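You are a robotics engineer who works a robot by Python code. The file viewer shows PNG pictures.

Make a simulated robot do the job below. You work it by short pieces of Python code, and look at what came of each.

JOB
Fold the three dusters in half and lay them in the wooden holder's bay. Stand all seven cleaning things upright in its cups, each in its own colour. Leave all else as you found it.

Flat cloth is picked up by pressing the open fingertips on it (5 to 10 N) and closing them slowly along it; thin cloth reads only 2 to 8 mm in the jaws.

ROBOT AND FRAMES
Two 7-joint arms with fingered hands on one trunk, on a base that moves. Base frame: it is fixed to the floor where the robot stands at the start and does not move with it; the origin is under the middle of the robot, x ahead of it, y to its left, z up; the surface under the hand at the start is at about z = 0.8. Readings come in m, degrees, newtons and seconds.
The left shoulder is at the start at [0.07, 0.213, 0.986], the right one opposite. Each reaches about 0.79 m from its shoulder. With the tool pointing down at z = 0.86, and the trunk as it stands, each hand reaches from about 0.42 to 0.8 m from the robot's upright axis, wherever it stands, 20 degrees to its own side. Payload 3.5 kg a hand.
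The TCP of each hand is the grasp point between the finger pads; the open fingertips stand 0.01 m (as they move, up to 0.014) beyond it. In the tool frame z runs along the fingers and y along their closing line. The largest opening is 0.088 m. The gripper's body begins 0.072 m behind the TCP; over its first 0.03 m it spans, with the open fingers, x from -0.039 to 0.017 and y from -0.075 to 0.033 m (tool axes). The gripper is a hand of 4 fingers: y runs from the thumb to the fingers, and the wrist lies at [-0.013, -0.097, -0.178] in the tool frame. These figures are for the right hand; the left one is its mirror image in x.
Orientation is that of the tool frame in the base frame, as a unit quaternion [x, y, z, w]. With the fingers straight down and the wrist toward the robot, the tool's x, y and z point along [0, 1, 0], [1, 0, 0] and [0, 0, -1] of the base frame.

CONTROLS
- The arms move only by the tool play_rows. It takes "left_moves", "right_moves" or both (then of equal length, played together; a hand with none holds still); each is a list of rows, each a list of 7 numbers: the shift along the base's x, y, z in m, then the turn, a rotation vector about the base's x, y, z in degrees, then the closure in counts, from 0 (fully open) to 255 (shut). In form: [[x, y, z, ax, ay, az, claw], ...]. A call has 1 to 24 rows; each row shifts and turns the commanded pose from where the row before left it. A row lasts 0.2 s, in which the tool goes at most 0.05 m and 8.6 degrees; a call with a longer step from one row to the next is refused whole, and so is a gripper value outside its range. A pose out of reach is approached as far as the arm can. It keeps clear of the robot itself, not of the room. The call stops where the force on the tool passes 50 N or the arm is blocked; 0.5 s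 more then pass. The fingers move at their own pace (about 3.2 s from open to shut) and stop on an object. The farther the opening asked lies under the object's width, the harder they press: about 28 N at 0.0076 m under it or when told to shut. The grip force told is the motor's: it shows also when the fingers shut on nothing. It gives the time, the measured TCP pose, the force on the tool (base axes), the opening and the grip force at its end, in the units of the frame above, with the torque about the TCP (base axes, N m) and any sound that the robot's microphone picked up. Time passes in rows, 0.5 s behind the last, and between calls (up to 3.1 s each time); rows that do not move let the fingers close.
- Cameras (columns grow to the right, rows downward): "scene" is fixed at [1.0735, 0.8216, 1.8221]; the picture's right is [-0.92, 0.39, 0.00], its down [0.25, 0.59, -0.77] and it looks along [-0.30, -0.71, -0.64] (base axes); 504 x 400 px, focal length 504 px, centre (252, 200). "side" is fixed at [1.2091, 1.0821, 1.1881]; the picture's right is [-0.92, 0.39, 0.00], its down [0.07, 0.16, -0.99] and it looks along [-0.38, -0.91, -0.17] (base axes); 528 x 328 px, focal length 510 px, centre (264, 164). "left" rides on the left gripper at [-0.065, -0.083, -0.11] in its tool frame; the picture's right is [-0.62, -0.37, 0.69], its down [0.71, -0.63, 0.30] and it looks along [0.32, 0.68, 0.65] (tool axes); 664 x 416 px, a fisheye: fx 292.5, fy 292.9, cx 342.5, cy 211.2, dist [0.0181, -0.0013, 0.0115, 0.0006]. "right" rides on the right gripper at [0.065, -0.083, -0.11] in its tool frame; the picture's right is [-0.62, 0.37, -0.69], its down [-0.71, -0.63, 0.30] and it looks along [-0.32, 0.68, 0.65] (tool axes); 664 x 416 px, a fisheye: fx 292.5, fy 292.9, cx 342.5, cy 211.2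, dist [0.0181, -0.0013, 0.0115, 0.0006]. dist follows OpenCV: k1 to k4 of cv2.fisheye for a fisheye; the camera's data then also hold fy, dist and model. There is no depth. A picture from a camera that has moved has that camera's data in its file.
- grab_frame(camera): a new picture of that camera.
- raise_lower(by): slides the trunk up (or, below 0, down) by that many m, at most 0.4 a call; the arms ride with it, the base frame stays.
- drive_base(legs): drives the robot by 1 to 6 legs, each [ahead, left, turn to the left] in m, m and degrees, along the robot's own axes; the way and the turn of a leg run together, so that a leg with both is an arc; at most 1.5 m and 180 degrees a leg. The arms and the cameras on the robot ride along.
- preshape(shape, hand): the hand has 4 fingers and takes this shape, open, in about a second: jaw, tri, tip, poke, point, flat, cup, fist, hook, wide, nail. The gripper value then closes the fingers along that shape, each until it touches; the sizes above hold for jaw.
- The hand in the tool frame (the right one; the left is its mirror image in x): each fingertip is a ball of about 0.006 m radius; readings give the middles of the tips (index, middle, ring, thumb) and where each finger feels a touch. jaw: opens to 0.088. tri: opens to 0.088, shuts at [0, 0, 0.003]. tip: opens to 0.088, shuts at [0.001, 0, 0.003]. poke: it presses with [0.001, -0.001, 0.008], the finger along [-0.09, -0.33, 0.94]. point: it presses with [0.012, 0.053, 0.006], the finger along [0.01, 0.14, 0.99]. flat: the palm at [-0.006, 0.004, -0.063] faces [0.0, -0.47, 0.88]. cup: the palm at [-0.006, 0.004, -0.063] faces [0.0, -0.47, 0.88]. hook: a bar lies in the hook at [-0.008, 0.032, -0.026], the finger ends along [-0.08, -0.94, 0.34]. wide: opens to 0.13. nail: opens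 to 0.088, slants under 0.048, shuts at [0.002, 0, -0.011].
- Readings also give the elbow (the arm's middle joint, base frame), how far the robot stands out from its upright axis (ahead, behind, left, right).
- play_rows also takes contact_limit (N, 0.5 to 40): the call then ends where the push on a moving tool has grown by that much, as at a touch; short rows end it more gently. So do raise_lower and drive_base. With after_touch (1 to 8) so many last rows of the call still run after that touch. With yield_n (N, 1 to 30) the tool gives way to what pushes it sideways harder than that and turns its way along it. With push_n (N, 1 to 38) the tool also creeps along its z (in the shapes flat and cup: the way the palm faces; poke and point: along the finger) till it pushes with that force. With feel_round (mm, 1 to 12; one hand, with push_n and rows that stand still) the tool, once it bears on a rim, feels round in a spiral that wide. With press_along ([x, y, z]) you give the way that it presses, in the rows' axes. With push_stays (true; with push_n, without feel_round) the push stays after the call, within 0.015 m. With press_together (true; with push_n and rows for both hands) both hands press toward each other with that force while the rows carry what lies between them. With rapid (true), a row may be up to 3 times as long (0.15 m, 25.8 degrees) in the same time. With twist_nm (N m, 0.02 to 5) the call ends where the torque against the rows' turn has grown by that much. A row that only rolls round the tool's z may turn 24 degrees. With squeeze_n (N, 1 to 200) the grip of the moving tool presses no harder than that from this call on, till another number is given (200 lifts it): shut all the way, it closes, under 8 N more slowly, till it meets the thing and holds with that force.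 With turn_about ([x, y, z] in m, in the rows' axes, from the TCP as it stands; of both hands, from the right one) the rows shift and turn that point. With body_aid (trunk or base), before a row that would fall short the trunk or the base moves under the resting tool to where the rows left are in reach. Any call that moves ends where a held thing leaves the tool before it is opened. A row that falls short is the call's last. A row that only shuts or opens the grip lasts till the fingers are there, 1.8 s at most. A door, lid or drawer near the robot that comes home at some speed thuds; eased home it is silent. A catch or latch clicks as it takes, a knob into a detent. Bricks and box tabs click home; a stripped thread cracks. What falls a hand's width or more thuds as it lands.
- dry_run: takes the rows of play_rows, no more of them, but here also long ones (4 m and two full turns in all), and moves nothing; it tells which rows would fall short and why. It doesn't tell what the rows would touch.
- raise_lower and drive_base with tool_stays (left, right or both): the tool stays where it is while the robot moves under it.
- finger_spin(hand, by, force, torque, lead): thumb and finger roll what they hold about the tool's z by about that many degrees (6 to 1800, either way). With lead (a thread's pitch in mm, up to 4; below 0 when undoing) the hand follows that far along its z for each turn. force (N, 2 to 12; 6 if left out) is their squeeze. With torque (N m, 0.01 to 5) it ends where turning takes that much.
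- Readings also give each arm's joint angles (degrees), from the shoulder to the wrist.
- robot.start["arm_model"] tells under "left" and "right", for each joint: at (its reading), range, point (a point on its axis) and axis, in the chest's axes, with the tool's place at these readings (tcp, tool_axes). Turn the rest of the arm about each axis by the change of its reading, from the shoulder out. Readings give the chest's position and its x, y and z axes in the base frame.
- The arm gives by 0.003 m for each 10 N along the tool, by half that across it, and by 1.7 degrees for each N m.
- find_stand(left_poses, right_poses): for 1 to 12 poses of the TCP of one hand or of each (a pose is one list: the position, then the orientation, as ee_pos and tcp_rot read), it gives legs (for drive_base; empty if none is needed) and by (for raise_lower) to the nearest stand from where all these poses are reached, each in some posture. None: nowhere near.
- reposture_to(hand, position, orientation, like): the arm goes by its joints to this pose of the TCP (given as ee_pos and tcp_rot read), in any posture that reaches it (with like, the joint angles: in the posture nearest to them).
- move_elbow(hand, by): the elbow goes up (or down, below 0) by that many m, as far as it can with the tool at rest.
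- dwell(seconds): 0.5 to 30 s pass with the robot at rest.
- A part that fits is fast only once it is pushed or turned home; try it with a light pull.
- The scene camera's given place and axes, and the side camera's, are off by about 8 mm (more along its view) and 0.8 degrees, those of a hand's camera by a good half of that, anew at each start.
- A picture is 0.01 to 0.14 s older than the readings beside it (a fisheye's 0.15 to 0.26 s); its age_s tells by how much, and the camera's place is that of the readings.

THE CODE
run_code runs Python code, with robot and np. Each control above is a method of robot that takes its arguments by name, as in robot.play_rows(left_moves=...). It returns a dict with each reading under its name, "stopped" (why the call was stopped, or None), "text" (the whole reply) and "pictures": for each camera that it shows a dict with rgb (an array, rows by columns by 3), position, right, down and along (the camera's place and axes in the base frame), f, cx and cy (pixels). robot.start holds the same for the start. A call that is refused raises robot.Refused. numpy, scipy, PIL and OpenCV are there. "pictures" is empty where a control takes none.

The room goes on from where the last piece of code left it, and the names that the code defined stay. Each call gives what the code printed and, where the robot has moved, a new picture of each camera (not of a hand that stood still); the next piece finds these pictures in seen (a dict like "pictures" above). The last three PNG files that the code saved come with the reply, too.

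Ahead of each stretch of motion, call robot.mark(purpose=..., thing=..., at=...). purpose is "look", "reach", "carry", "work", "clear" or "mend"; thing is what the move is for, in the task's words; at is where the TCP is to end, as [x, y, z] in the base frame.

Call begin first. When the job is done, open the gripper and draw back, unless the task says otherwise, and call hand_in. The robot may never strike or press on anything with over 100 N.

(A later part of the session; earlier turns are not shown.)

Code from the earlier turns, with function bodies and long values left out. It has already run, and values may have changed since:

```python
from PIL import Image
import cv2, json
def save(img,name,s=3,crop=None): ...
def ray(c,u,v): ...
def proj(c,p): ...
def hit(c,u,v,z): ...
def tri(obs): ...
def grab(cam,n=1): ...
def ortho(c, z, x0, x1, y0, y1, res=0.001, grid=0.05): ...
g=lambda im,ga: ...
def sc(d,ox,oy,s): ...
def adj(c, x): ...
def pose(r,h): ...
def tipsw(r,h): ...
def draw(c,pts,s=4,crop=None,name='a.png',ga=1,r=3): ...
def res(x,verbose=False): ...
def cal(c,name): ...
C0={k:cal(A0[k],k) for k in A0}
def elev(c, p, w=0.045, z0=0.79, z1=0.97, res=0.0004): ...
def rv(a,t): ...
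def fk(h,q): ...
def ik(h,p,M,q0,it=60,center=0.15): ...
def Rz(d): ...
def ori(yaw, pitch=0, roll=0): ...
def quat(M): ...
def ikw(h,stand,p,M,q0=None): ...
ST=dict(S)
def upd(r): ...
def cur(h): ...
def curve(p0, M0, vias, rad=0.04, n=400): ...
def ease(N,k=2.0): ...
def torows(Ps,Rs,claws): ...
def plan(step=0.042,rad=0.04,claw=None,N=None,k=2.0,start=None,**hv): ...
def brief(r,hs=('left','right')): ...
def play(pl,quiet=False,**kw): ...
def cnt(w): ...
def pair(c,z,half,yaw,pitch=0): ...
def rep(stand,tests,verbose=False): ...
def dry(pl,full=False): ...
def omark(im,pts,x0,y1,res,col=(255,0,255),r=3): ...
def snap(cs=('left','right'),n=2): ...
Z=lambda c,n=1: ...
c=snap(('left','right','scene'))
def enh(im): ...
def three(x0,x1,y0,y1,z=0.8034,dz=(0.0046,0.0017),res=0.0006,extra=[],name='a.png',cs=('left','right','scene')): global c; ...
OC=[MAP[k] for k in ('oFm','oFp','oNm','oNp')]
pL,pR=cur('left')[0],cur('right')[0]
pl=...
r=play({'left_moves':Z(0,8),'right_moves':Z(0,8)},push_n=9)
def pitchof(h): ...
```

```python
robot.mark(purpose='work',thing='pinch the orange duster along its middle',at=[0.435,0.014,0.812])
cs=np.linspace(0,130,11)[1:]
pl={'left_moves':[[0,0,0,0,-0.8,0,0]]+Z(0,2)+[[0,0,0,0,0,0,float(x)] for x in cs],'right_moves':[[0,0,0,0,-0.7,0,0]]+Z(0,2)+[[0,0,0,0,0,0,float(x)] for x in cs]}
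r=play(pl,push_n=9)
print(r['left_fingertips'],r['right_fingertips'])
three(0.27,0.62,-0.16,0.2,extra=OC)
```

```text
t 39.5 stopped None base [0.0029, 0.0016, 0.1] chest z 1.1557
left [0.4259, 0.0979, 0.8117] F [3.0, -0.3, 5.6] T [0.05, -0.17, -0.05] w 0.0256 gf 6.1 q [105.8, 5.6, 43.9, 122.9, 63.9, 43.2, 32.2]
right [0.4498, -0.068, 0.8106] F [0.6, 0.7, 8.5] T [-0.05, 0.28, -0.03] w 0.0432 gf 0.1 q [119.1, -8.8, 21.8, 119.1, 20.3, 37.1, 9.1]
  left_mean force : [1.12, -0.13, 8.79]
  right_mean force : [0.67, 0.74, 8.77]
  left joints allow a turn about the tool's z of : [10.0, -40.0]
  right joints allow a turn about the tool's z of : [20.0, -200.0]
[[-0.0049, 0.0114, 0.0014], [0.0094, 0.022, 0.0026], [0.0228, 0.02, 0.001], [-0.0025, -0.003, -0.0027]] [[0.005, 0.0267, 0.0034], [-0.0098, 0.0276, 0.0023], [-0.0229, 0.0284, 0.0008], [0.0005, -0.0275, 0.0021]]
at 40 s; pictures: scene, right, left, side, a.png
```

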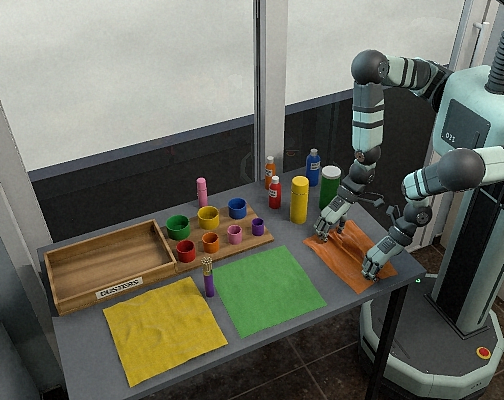

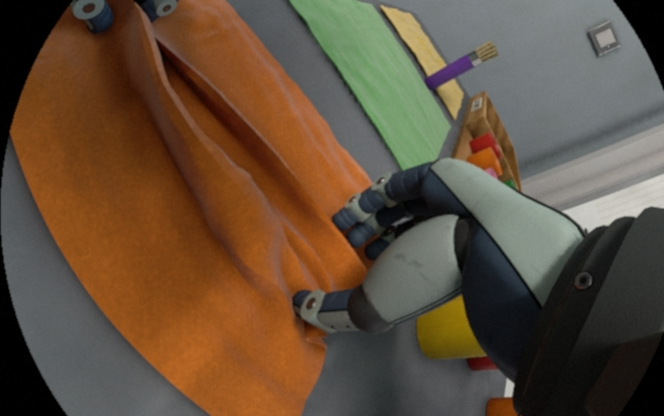

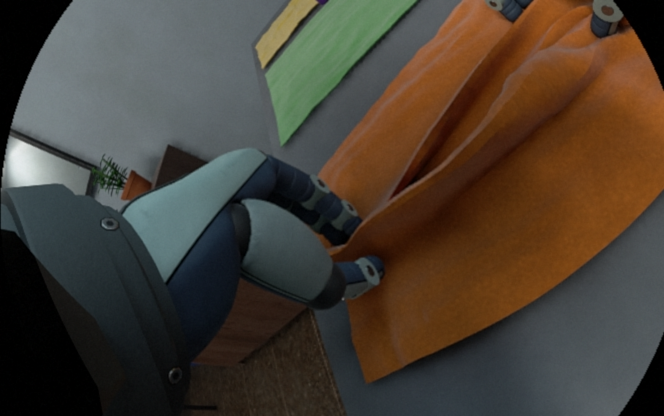

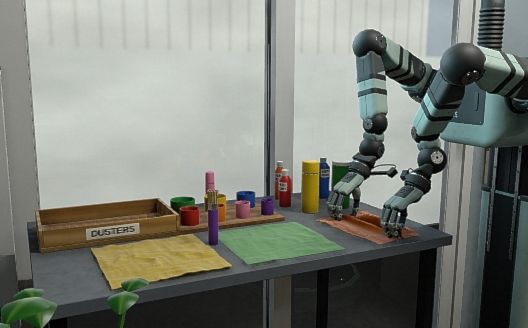

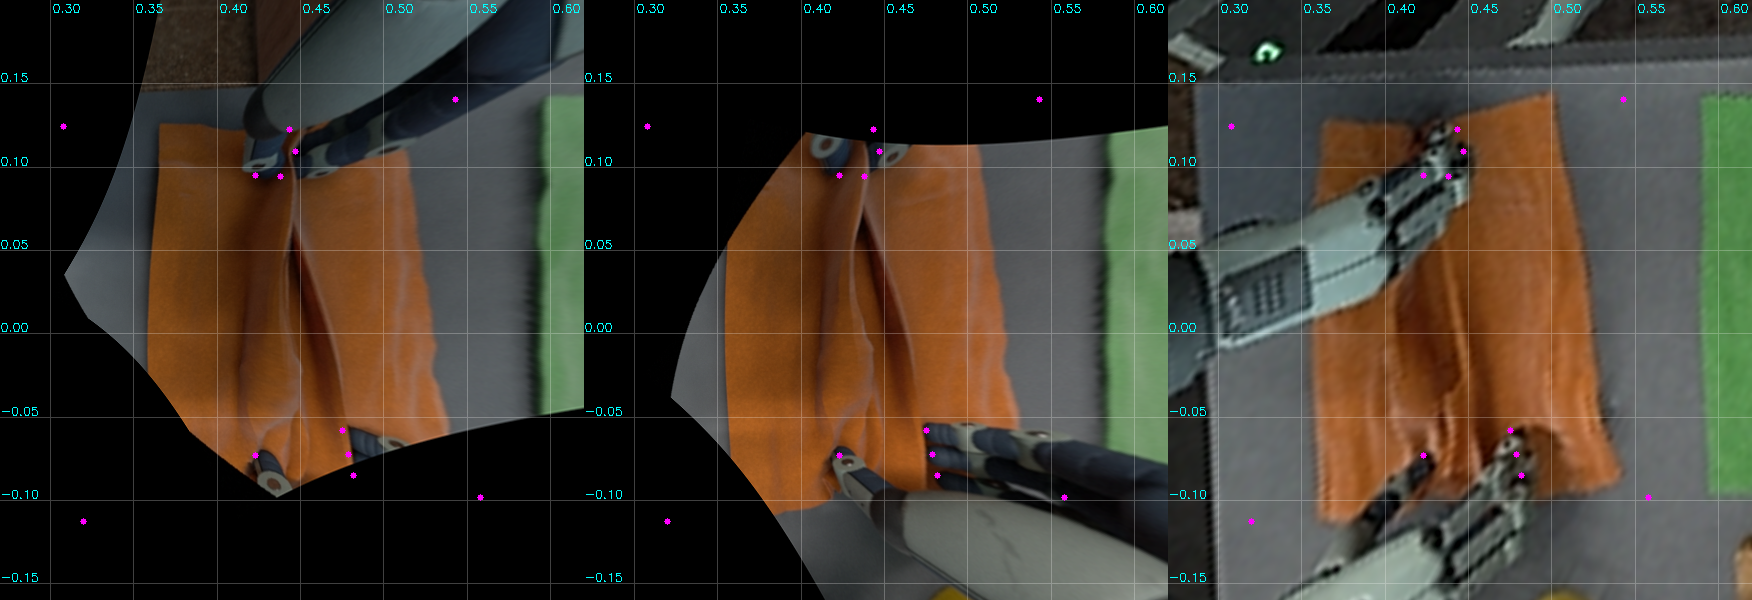

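```python
robot.mark(purpose='mend',thing='spread the orange duster flat again',at=[0.44,0.014,0.812])
cs=[100,70,40,10,0,0]
pl={'left_moves':[[0,0,0,0,0,0,float(x)] for x in cs],'right_moves':[[0,0,0,0,0,0,float(x)] for x in cs]}
r=play(pl,push_n=9)
print(r['left_fingertips'],r['right_fingertips'],pitchof('left'),pitchof('right'))
three(0.27,0.62,-0.16,0.2,extra=OC)
```

```text
t 48.2 stopped None base [0.0029, 0.0016, 0.1] chest z 1.1561
left [0.4241, 0.0972, 0.8122] F [-1.2, 0.2, 9.7] T [0.1, -0.34, 0.01] w 0.0768 gf 0.0 q [105.7, 5.3, 43.8, 122.9, 63.9, 43.2, 32.5]
right [0.4482, -0.0687, 0.8089] F [-2.2, -0.7, 9.0] T [-0.02, 0.0, 0.02] w 0.0772 gf 0.2 q [118.6, -9.0, 21.7, 119.0, 20.5, 37.8, 9.3]
  left_mean force : [0.13, 0.14, 8.87]
  right_mean force : [-1.29, -0.13, 8.7]
  left joints allow a turn about the tool's z of : [10.0, -40.0]
  right joints allow a turn about the tool's z of : [20.0, -200.0]
[[-0.0045, 0.0491, 0.0021], [0.0096, 0.0499, 0.0033], [0.0226, 0.0499, 0.0005], [0.0004, -0.048, 0.0012]] [[0.0054, 0.0498, 0.002], [-0.009, 0.0482, 0.0029], [-0.024, 0.0498, 0.0001], [0.0005, -0.047, 0.0013]] (np.float64(2.3594521000524202), np.float64(0.1230850915003547)) (np.float64(1.3056603901494428), np.float64(0.036646946751094554))
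at 49 s; pictures: scene, right, left, side, a.png
```

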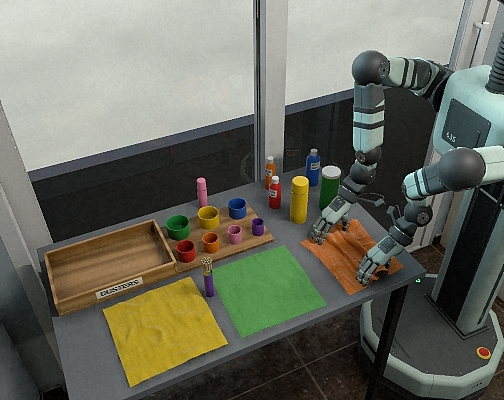

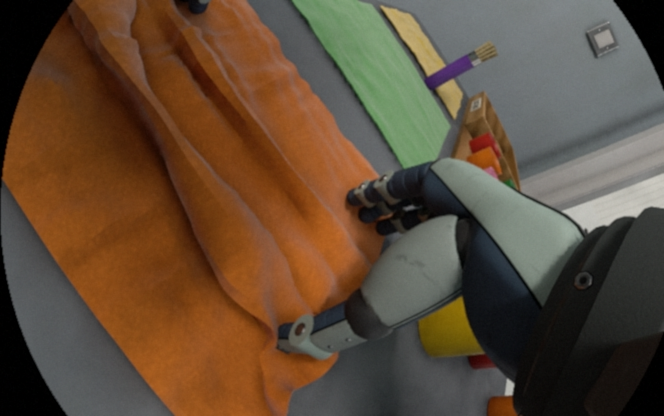

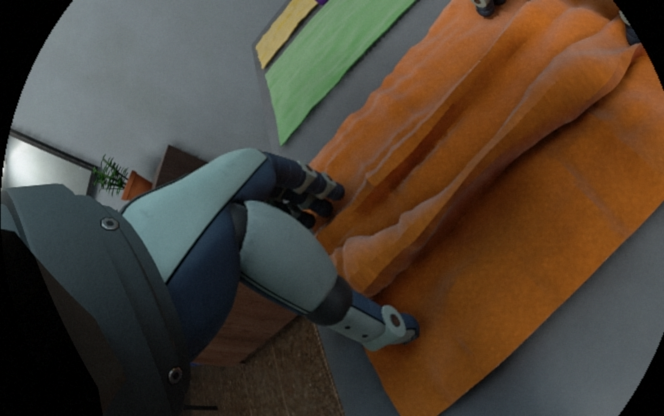

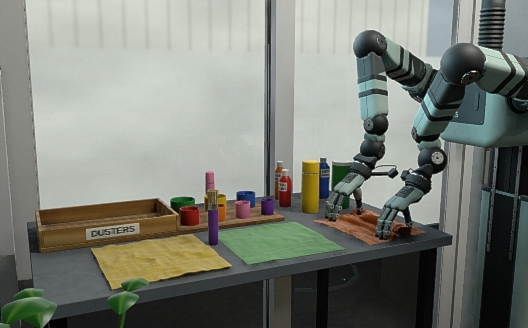

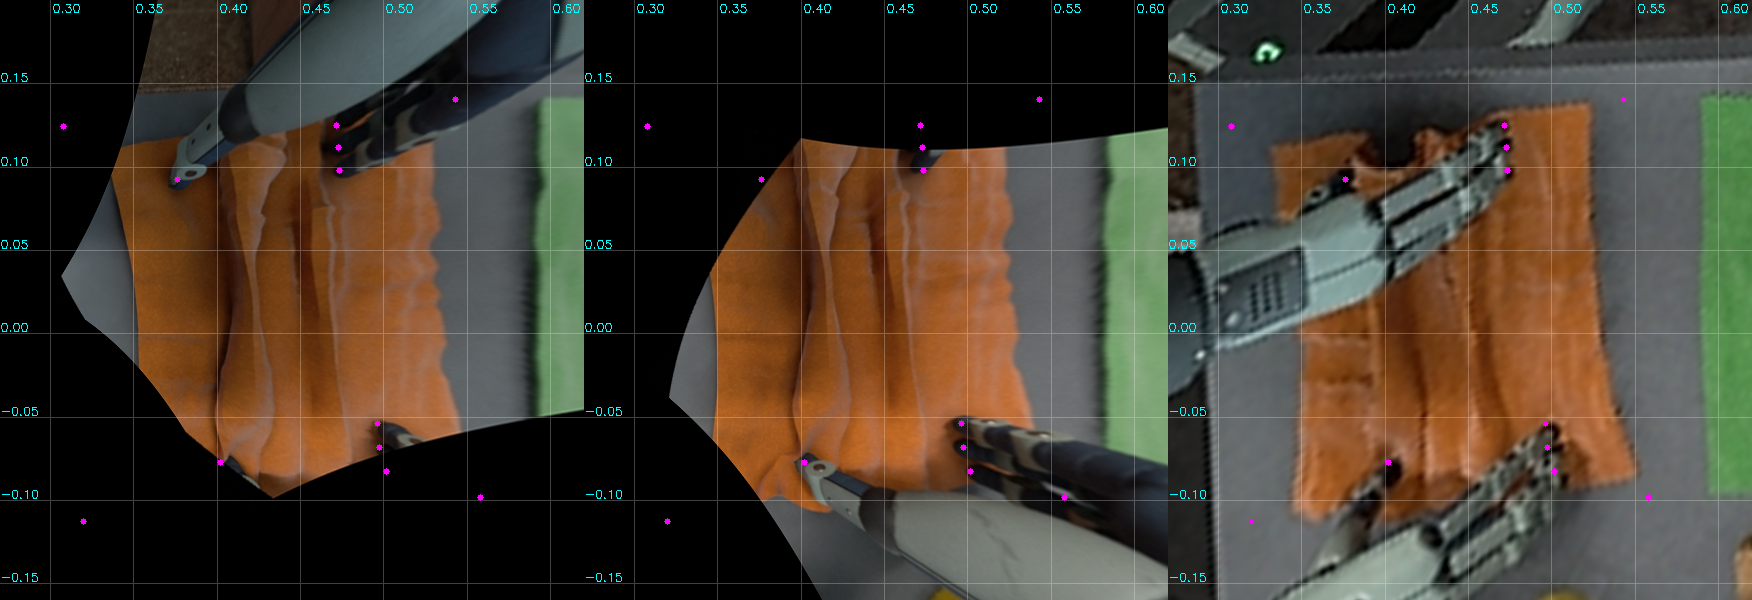

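```python
def P7(p,M): return [float(x) for x in np.r_[p,quat(M)]]
pL=np.array([0.355,0.088,0.815]);pR=np.array([0.364,-0.082,0.812])
r=robot.find_stand(left_poses=[P7(pL,ori(2,3.2))],right_poses=[P7(pR,ori(6,2.4))]);print(r['text'])
r=robot.find_stand(left_poses=[P7(pL,ori(2,3.2)),P7(pL+[0.12,0,0.26],ori(2,3.2))],right_poses=[P7(pR,ori(6,2.4)),P7(pR+[0.12,0,0.26],ori(6,2.4))]);print(r['text'])
print([hit(C0['scene'],u,v,0)[:2] for u,v in [(500,300),(500,260),(440,245),(503,330)]])
save(g(c['scene']['rgb'],0.6),'a.png',5,(380,180,504,400))
```

```text
legs: []
by: 0.0
legs: []
by: 0.0
[array([-0.525 , -0.0973]), array([-0.7095, -0.2886]), array([-0.509, -0.492]), array([-0.416 ,  0.0331])]
at 51 s; pictures: scene, side, a.png
```

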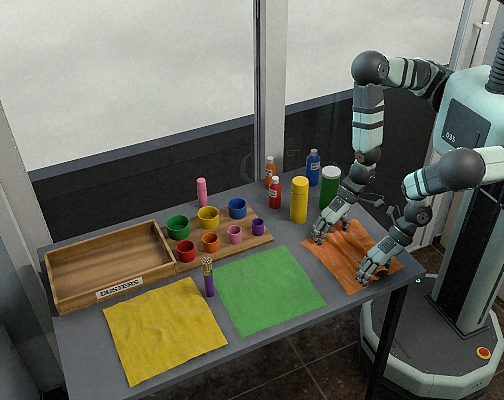

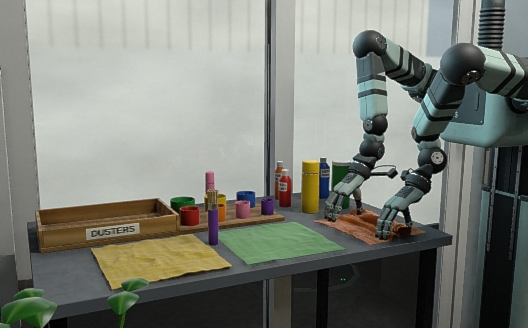

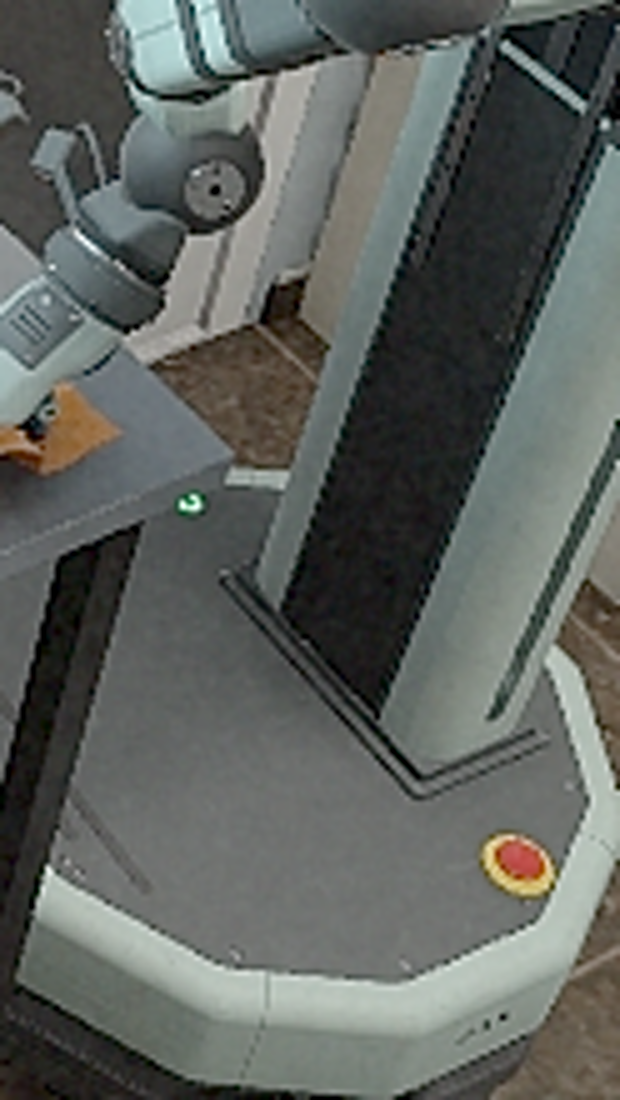

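```python
a,b=cur('left')[0],cur('right')[0]
def hop(extra=False):
    Lv=[(a+[0,0,0.04],None),(pL+[0,0,0.037],ori(2,3.2)),(pL+[0,0,0.003],None)]
    Rv=[(b+[0,0,0.04],None),(pR+[0,0,0.037],ori(6,2.4)),(pR+[0,0,0.003],None)]
    if extra: Lv+=[(pL+[0.12,0,0.26],None)];Rv+=[(pR+[0.12,0,0.26],None)]
    return plan(left=Lv,right=Rv,rad=0.02,step=0.03)
dry(hop());dry(hop(True))
```

```text
every row is in reach
every row is in reach
at 53 s; pictures: scene, side
```

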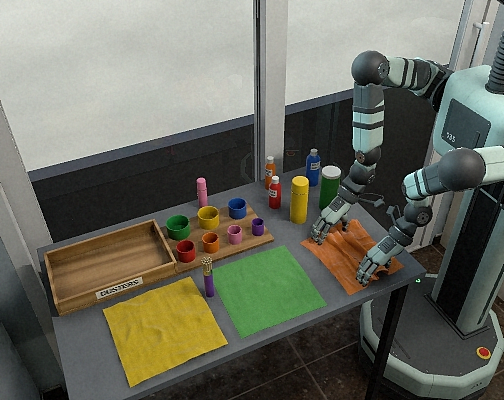

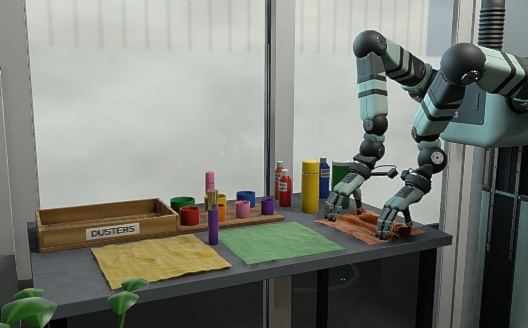

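```python
robot.mark(purpose='mend',thing='grip the orange duster at its near edge',at=[0.36,0.003,0.815])
ce=cnt(0.045)
pl=plan(left=[(a+[0,0,0.04],None),(pL+[0,0,0.037],ori(2,3.2)),(pL+[0,0,0.012],None)],right=[(b+[0,0,0.04],None),(pR+[0,0,0.037],ori(6,2.4)),(pR+[0,0,0.012],None)],rad=0.02,N=10,claw=[0,0]+[ce]*8)
r=play(pl);print(r['left_fingertips'],r['right_fingertips'])
```

```text
t 55.7 stopped None base [0.0029, 0.0016, 0.1] chest z 1.1564
left [0.3543, 0.0878, 0.8232] F [0.0, -0.3, -0.2] T [0.03, -0.01, 0.03] w 0.0452 gf 0.0 q [110.3, -15.4, 39.1, 137.2, 72.3, 44.6, 65.9]
right [0.3647, -0.0817, 0.8206] F [-0.1, -0.1, 0.3] T [0.01, 0.02, 0.0] w 0.0444 gf 0.1 q [113.9, -11.5, 35.2, 135.8, 56.7, 49.3, 44.8]
  left joints allow a turn about the tool's z of : [10.0, -20.0]
  right joints allow a turn about the tool's z of : [10.0, 0.0]
[[-0.0049, 0.0278, 0.0029], [0.0094, 0.0289, 0.0033], [0.0234, 0.0285, 0.0003], [0.0, -0.0287, 0.0026]] [[0.004, 0.0282, 0.0038], [-0.0086, 0.0289, 0.0026], [-0.023, 0.0288, 0.0006], [0.0, -0.0296, 0.0018]]
at 56 s; pictures: scene, right, left, side
```

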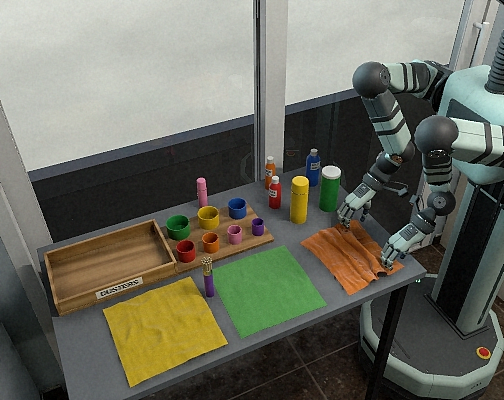

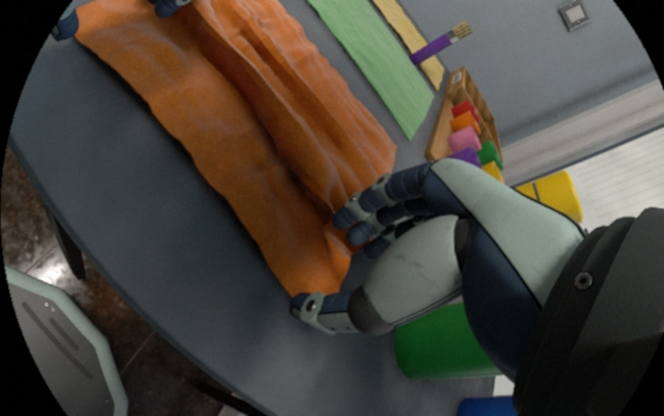

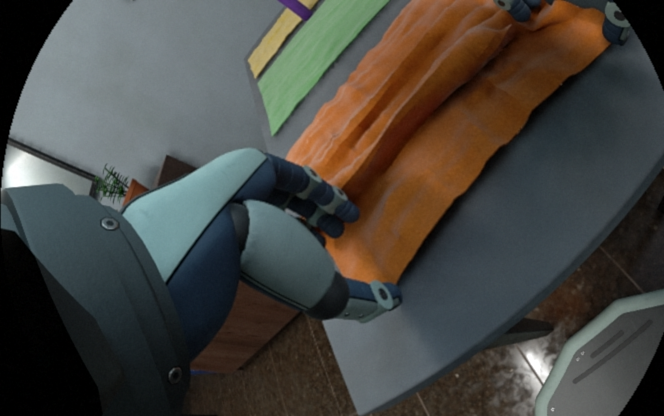

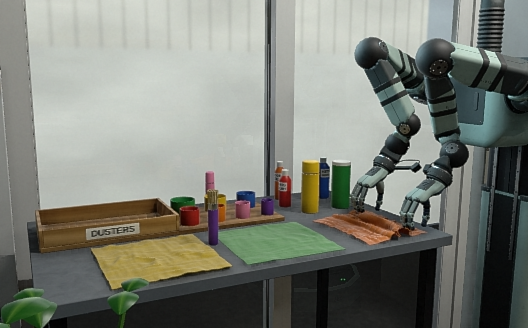

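```python
three(0.27,0.62,-0.16,0.2,extra=OC)
```

```text
at 56 s; pictures: a.png
```

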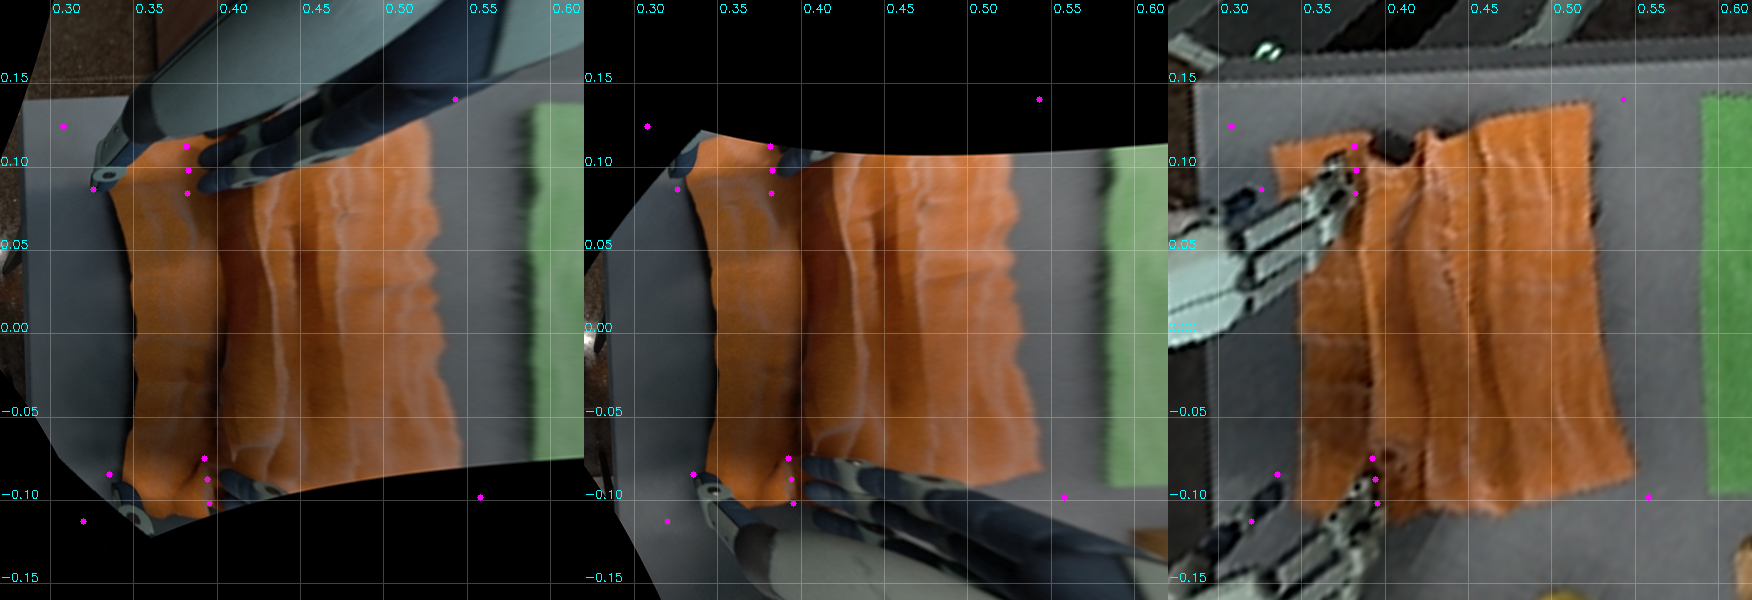

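```python
robot.mark(purpose='reach',thing='orange duster, near edge',at=[0.36,0.003,0.812])
pl={'left_moves':[[0,0,-0.006,0,0,0,ce]]+Z(ce,7),'right_moves':[[-0.002,0,-0.006,0,0,0,ce]]+Z(ce,7)}
r=play(pl,push_n=8)
def share(h):
    F=np.array(ST[h+'_ft_force']);T=np.array(ST[h+'_wrist_torque']);M=cur(h)[1]
    f=M.T@F;t=M.T@T   # tool axes; contact at z=0.009
    y=(t[0]+0.009*f[1])/f[2] if abs(f[2])>1 else np.nan
    return round(float(y),4),round(float(-f[2]),1)
print(share('left'),share('right'),pitchof('left'),pitchof('right'),r['left_fingertips'],r['right_fingertips'])
```

```text
t 57.4 stopped None base [0.0029, 0.0016, 0.1] chest z 1.1563
left [0.3551, 0.0877, 0.8134] F [0.9, 0.2, 7.1] T [-0.05, 0.22, 0.0] w 0.0446 gf 0.0 q [108.5, -15.0, 37.8, 135.4, 71.1, 45.8, 64.2]
right [0.3621, -0.0816, 0.811] F [0.3, -0.4, 7.3] T [0.02, 0.21, 0.0] w 0.0448 gf 0.0 q [111.9, -12.0, 34.1, 134.6, 56.4, 50.2, 44.7]
  left_mean force : [0.47, 0.13, 6.97]
  left_touch : [None, None, None, [-0.0024, -0.0316, 0.008]]
  right_mean force : [0.31, -0.24, 7.12]
  right_touch : [None, None, None, [0.0031, -0.0326, 0.0092]]
  left joints allow a turn about the tool's z of : [10.0, -20.0]
  right joints allow a turn about the tool's z of : [0.0, 0.0]
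(-0.033, 7.1) (-0.029, 7.3) (np.float64(2.5065280722851573), np.float64(-0.2890797115580325)) (np.float64(2.035790976778978), np.float64(0.1396032301015653)) [[-0.0049, 0.0278, 0.0029], [0.0094, 0.0289, 0.0033], [0.0234, 0.0285, 0.0003], [-0.0001, -0.0294, 0.0015]] [[0.004, 0.0282, 0.0038], [-0.0086, 0.0289, 0.0026], [-0.023, 0.0288, 0.0006], [-0.0003, -0.0293, 0.0021]]
at 57 s; pictures: scene, right, left, side
```

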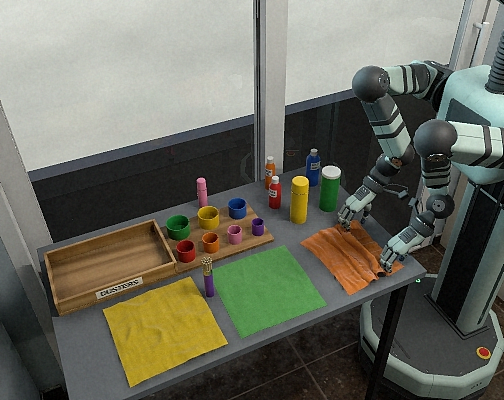

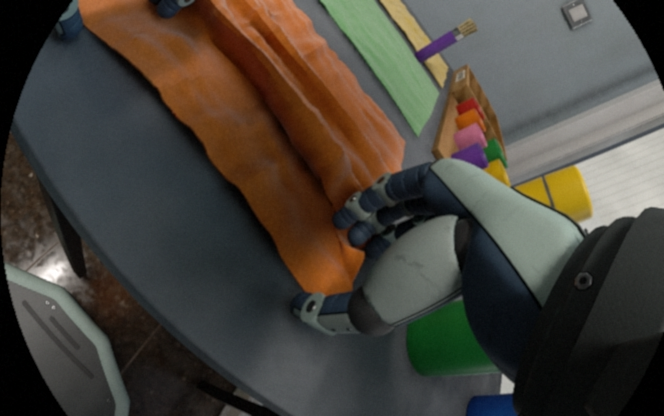

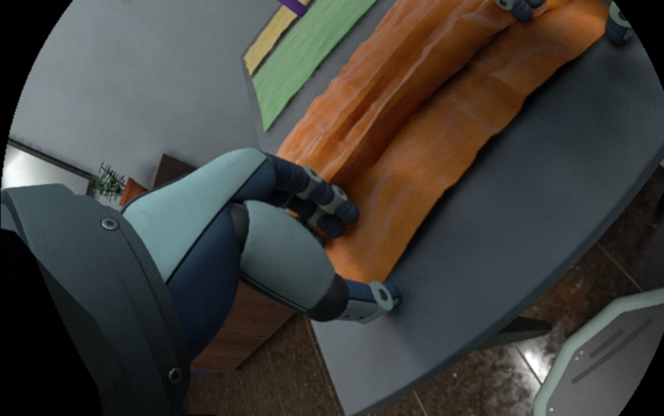

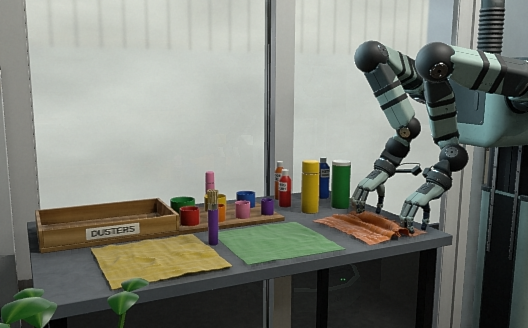

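```python
robot.mark(purpose='work',thing='pinch the orange duster at its near edge',at=[0.36,0.003,0.812])
pl={'left_moves':[[0,0,0,0,1.7,0,ce]]+Z(ce,3),'right_moves':[[0,0,0,0,1.5,0,ce]]+Z(ce,3)}
r=play(pl,push_n=9)
print(share('left'),share('right'),pitchof('left'),pitchof('right'),r['left_fingertips'],r['right_fingertips'])
```

```text
t 58.7 stopped None base [0.0029, 0.0016, 0.1] chest z 1.1564
left [0.356, 0.0881, 0.813] F [0.3, 0.4, 9.8] T [0.05, -0.09, 0.01] w 0.0466 gf 0.1 q [109.1, -12.5, 38.5, 134.9, 68.5, 44.8, 59.1]
right [0.3628, -0.082, 0.8106] F [0.2, 0.2, 6.0] T [0.05, -0.12, 0.02] w 0.045 gf 0.1 q [112.4, -9.9, 34.3, 134.2, 53.6, 49.3, 40.4]
  left_mean force : [0.43, -0.13, 8.73]
  left_touch : [None, None, None, [-0.0029, -0.0339, 0.0097]]
  right_mean force : [0.93, 0.06, 8.08]
  right_touch : [None, None, None, [0.0027, -0.0331, 0.0099]]
  left joints allow a turn about the tool's z of : [10.0, -20.0]
  right joints allow a turn about the tool's z of : [10.0, 0.0]
(0.0089, 9.8) (0.0203, 6.0) (np.float64(1.134149348906564), np.float64(-0.020852869918618143)) (np.float64(0.9022185498147179), np.float64(0.19666926236689705)) [[-0.0049, 0.0278, 0.0029], [0.0095, 0.0281, 0.0031], [0.0234, 0.0285, 0.0003], [-0.0002, -0.03, 0.0032]] [[0.004, 0.0282, 0.0038], [-0.0095, 0.0287, 0.0028], [-0.023, 0.0288, 0.0006], [-0.0003, -0.0293, 0.0021]]
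at 59 s; pictures: scene, side
```

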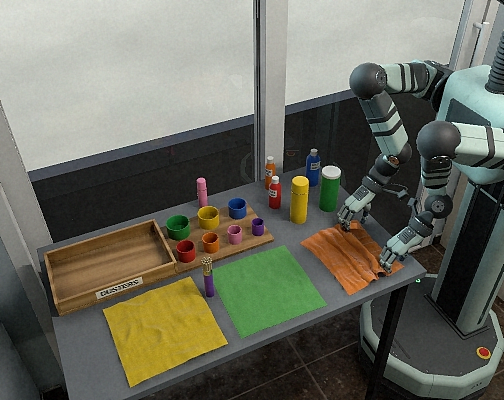

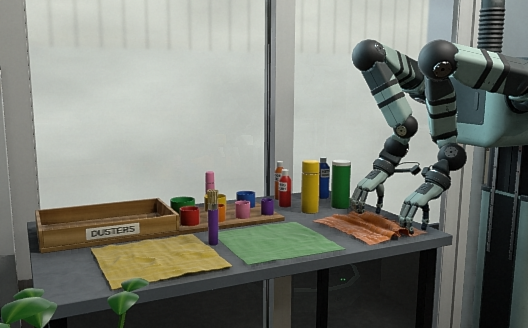

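```python
cs=[165,210,255,255,255]
pl={'left_moves':[[0,0,0,0,0,0,float(x)] for x in cs],'right_moves':[[0,0,0,0,0,0,float(x)] for x in cs]}
r=play(pl,push_n=9)
print(r['left_fingertips'],r['right_fingertips'])
```

```text
t 62.7 stopped stopped in row 3 (left hand): the held thing left the tool; the commanded pose is now the measured one base [0.0028, 0.0016, 0.1] chest z 1.1563
left [0.3556, 0.0885, 0.8134] F [-0.7, -0.6, 6.1] T [-0.02, 0.01, -0.02] w 0.0032 gf 0.0 q [109.3, -12.4, 38.4, 135.2, 68.3, 44.9, 59.0]
right [0.3652, -0.0818, 0.811] F [0.2, 0.1, -0.1] T [-0.01, 0.02, -0.01] w 0.006 gf 28.0 q [112.5, -10.4, 34.2, 134.1, 54.0, 49.4, 40.9]
  left_mean force : [1.83, 0.16, 8.21]
  right_mean force : [3.11, -0.25, 9.41]
  left joints allow a turn about the tool's z of : [10.0, -20.0]
  right joints allow a turn about the tool's z of : [10.0, 0.0]
  stopped in row 3 (left hand) : the held thing left the tool; the commanded pose is now the measured one
[[-0.0046, 0.0064, 0.003], [0.0086, 0.009, 0.0032], [0.0227, 0.0043, 0.0006], [0.0006, -0.008, 0.002]] [[0.0069, 0.0048, 0.0008], [-0.0086, 0.0038, 0.0004], [-0.0226, 0.0061, -0.0001], [-0.0001, 0.006, -0.0051]]
at 63 s; pictures: scene, right, left, side
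```

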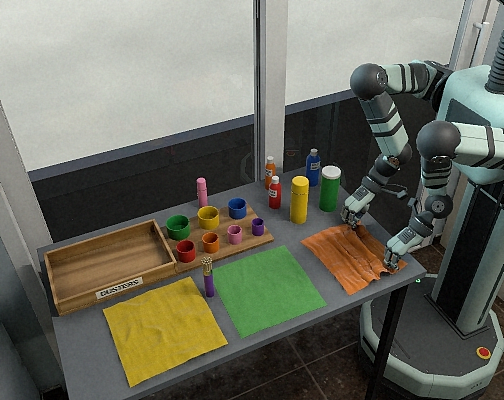

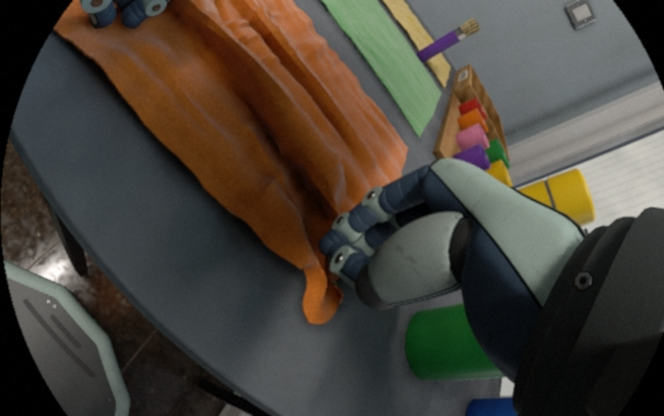

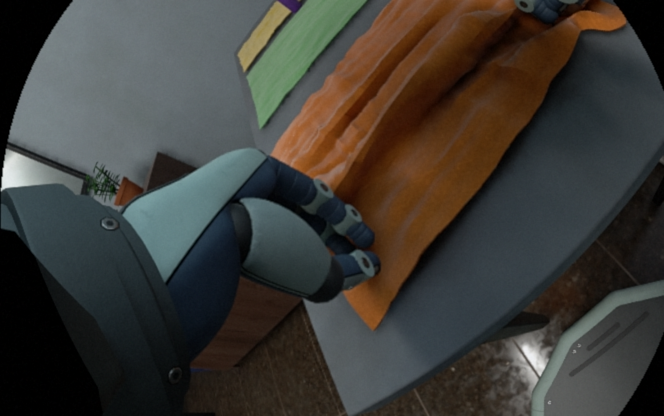

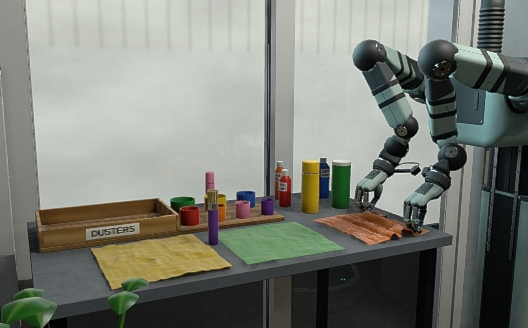

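```python
c=snap()
Image.fromarray(np.hstack([cv2.resize(enh(c['left']['rgb'])[120:380,250:510],None,fx=3.3,fy=3.3,interpolation=cv2.INTER_CUBIC),cv2.resize(enh(c['right']['rgb'])[120:380,180:440],None,fx=3.3,fy=3.3,interpolation=cv2.INTER_CUBIC)])).save('a.png')
```

```text
at 63 s; pictures: a.png
```

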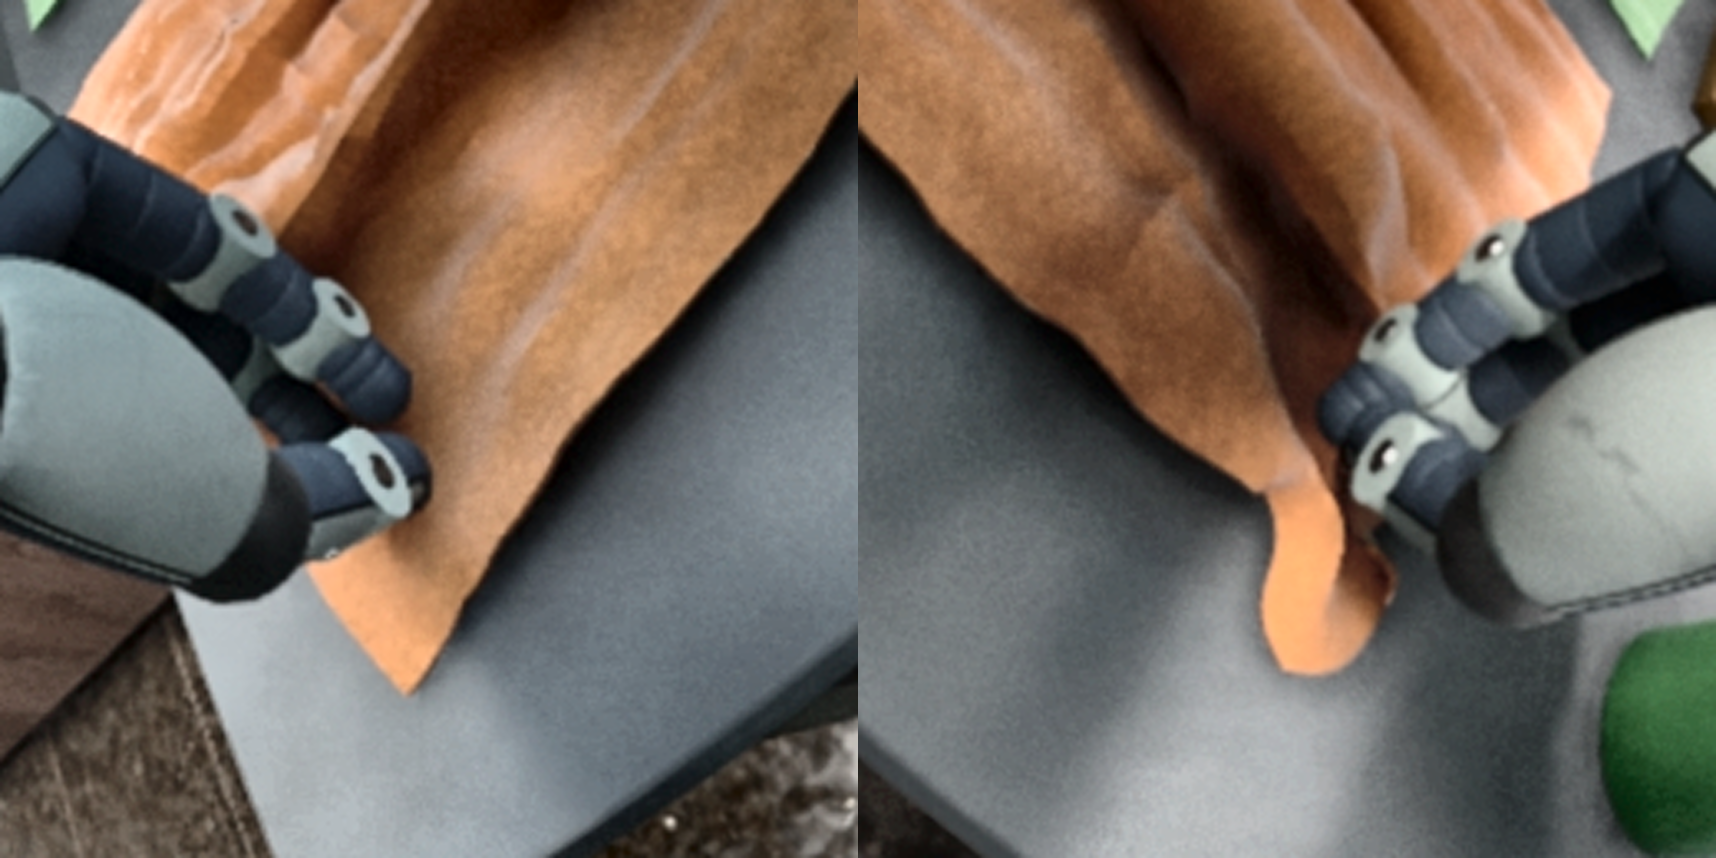

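```python
robot.mark(purpose='mend',thing='pinch the orange duster edge anew',at=[0.356,0.003,0.832])
ce=cnt(0.042)
pl={'left_moves':[[0,0,0.006,0,0,0,255.],[0,0,0.008,0,0,0,ce]]+Z(ce,1),'right_moves':[[0,0,0.008,0,0,0,255.],[0,0,0.012,0,0,0,255.]]+Z(255,1)}
r=play(pl);print(r['left_fingertips'],r['right_fingertips'])
```

```text
t 64.6 stopped None base [0.0029, 0.0016, 0.1] chest z 1.1565
left [0.3547, 0.0892, 0.8249] F [0.1, 0.2, -0.4] T [-0.03, -0.01, -0.01] w 0.0398 gf 0.0 q [111.8, -12.1, 39.9, 137.2, 68.5, 43.3, 59.8]
right [0.365, -0.0808, 0.8306] F [0.2, -0.3, 0.2] T [0.03, 0.05, 0.01] w 0.0 gf 3.3 q [116.7, -9.8, 36.4, 136.8, 54.5, 46.9, 41.9]
  left joints allow a turn about the tool's z of : [10.0, -20.0]
  right joints allow a turn about the tool's z of : [10.0, 0.0]
[[-0.0054, 0.0269, 0.003], [0.0097, 0.0266, 0.0025], [0.0232, 0.0274, 0.0006], [0.0002, -0.0269, 0.0028]] [[0.0056, 0.0053, 0.0049], [-0.0092, 0.0013, 0.0031], [-0.023, 0.0027, 0.0006], [0.0001, 0.0006, 0.0006]]
at 65 s; pictures: scene, right, left, side
```

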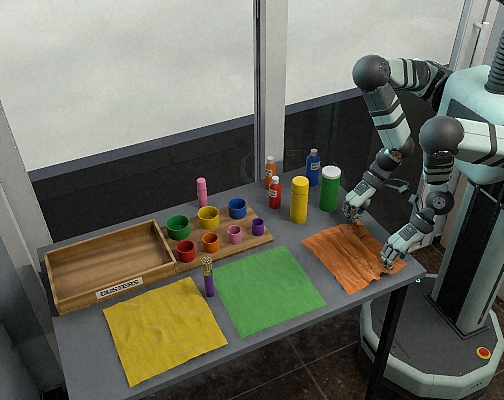

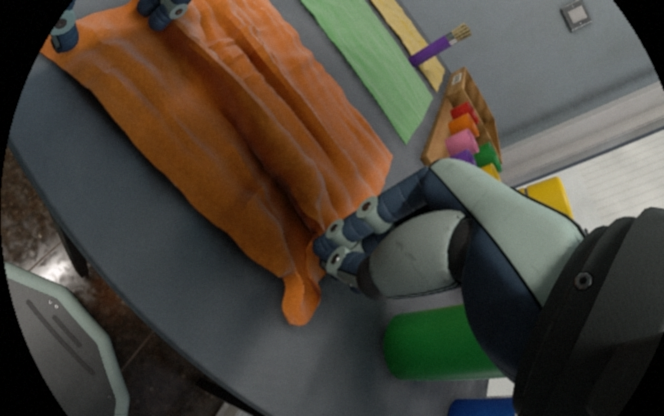

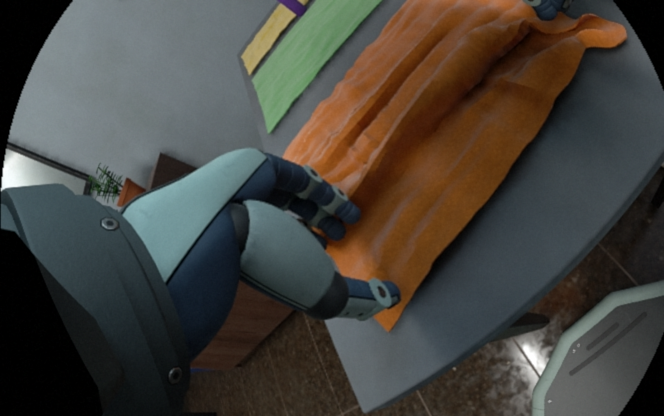

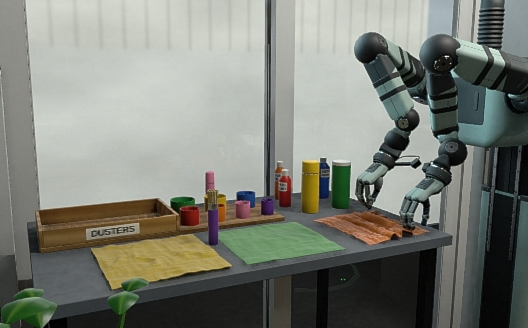

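```python
three(0.27,0.62,-0.16,0.2,extra=OC,name='b.png')
def closeup(name='a.png'):
    Image.fromarray(np.hstack([cv2.resize(enh(c['left']['rgb'])[120:380,250:510],None,fx=3.3,fy=3.3,interpolation=cv2.INTER_CUBIC),cv2.resize(enh(c['right']['rgb'])[120:380,180:440],None,fx=3.3,fy=3.3,interpolation=cv2.INTER_CUBIC)])).save(name)
closeup()
```

```text
at 65 s; pictures: b.png, a.png
```

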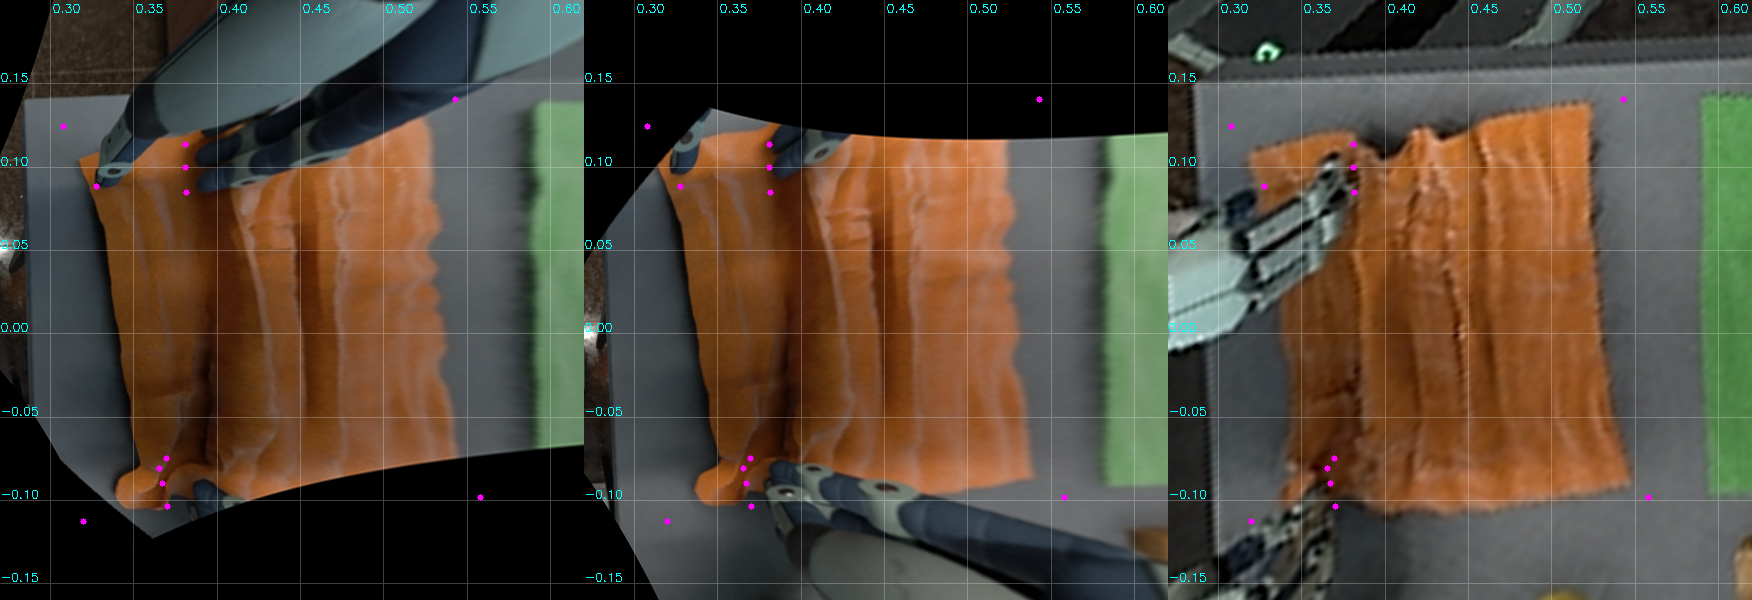

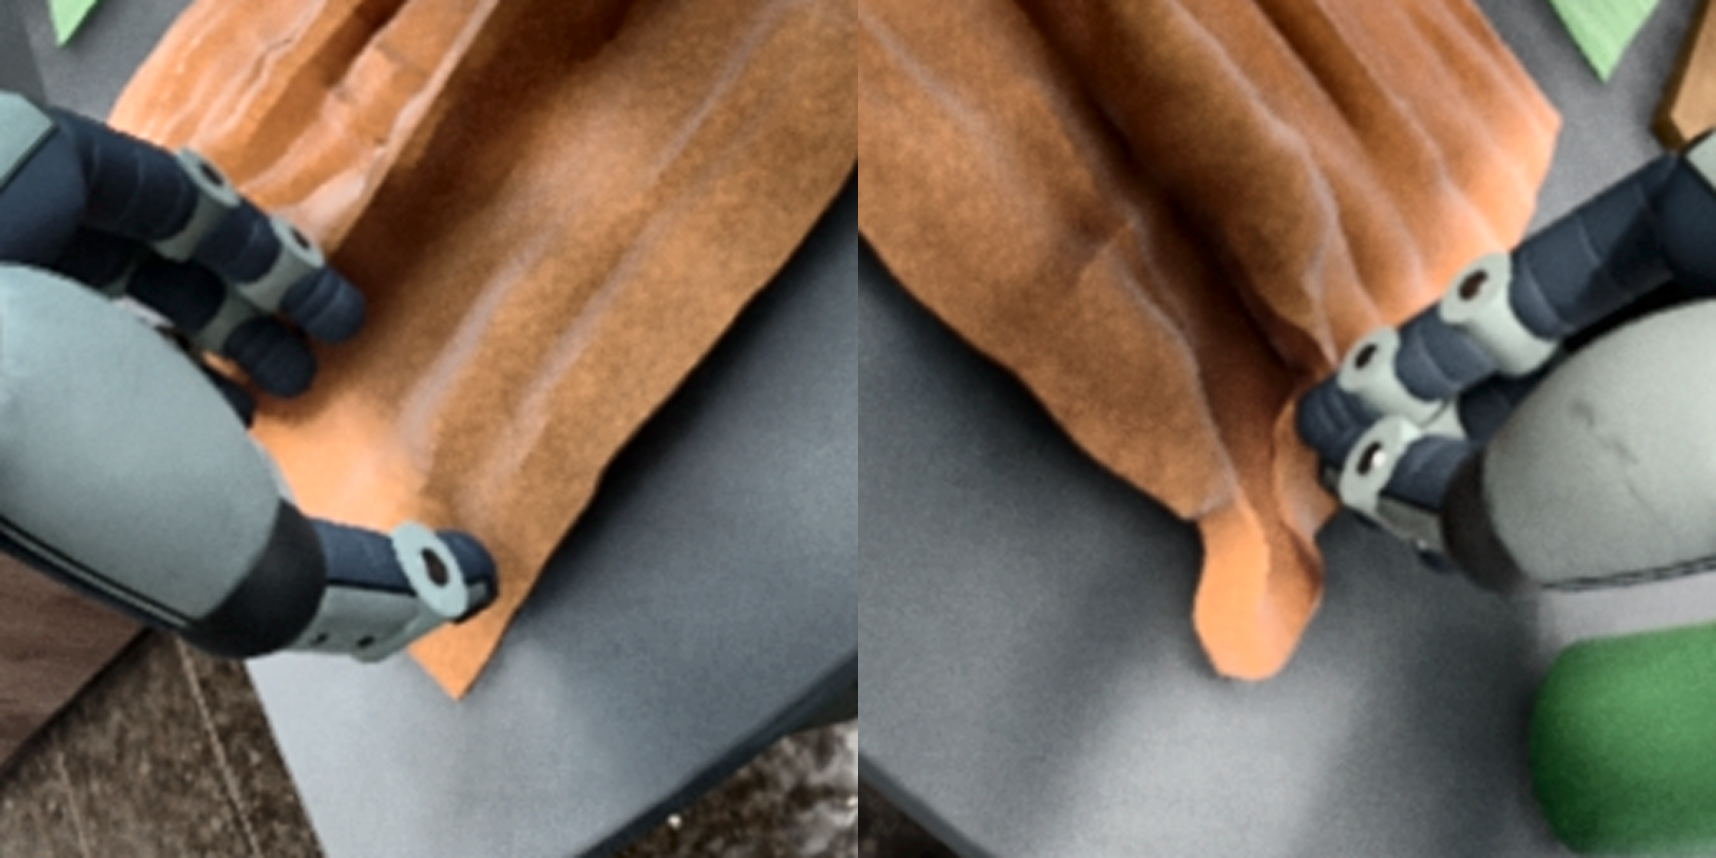

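```python
a,b=cur('left')[0],cur('right')[0]
pL=np.array([0.356,0.088,0.817]);pR=np.array([0.354,-0.080,0.815])
dry(plan(left=[(pL,ori(4,2)),(pL-[0,0,0.005],ori(4,8))],right=[(pR+[0,0,0.02],ori(6,2.6)),(pR,None),(pR-[0,0,0.005],ori(6,8))],N=8))
```

```text
every row is in reach
at 65 s; pictures: scene, side
```

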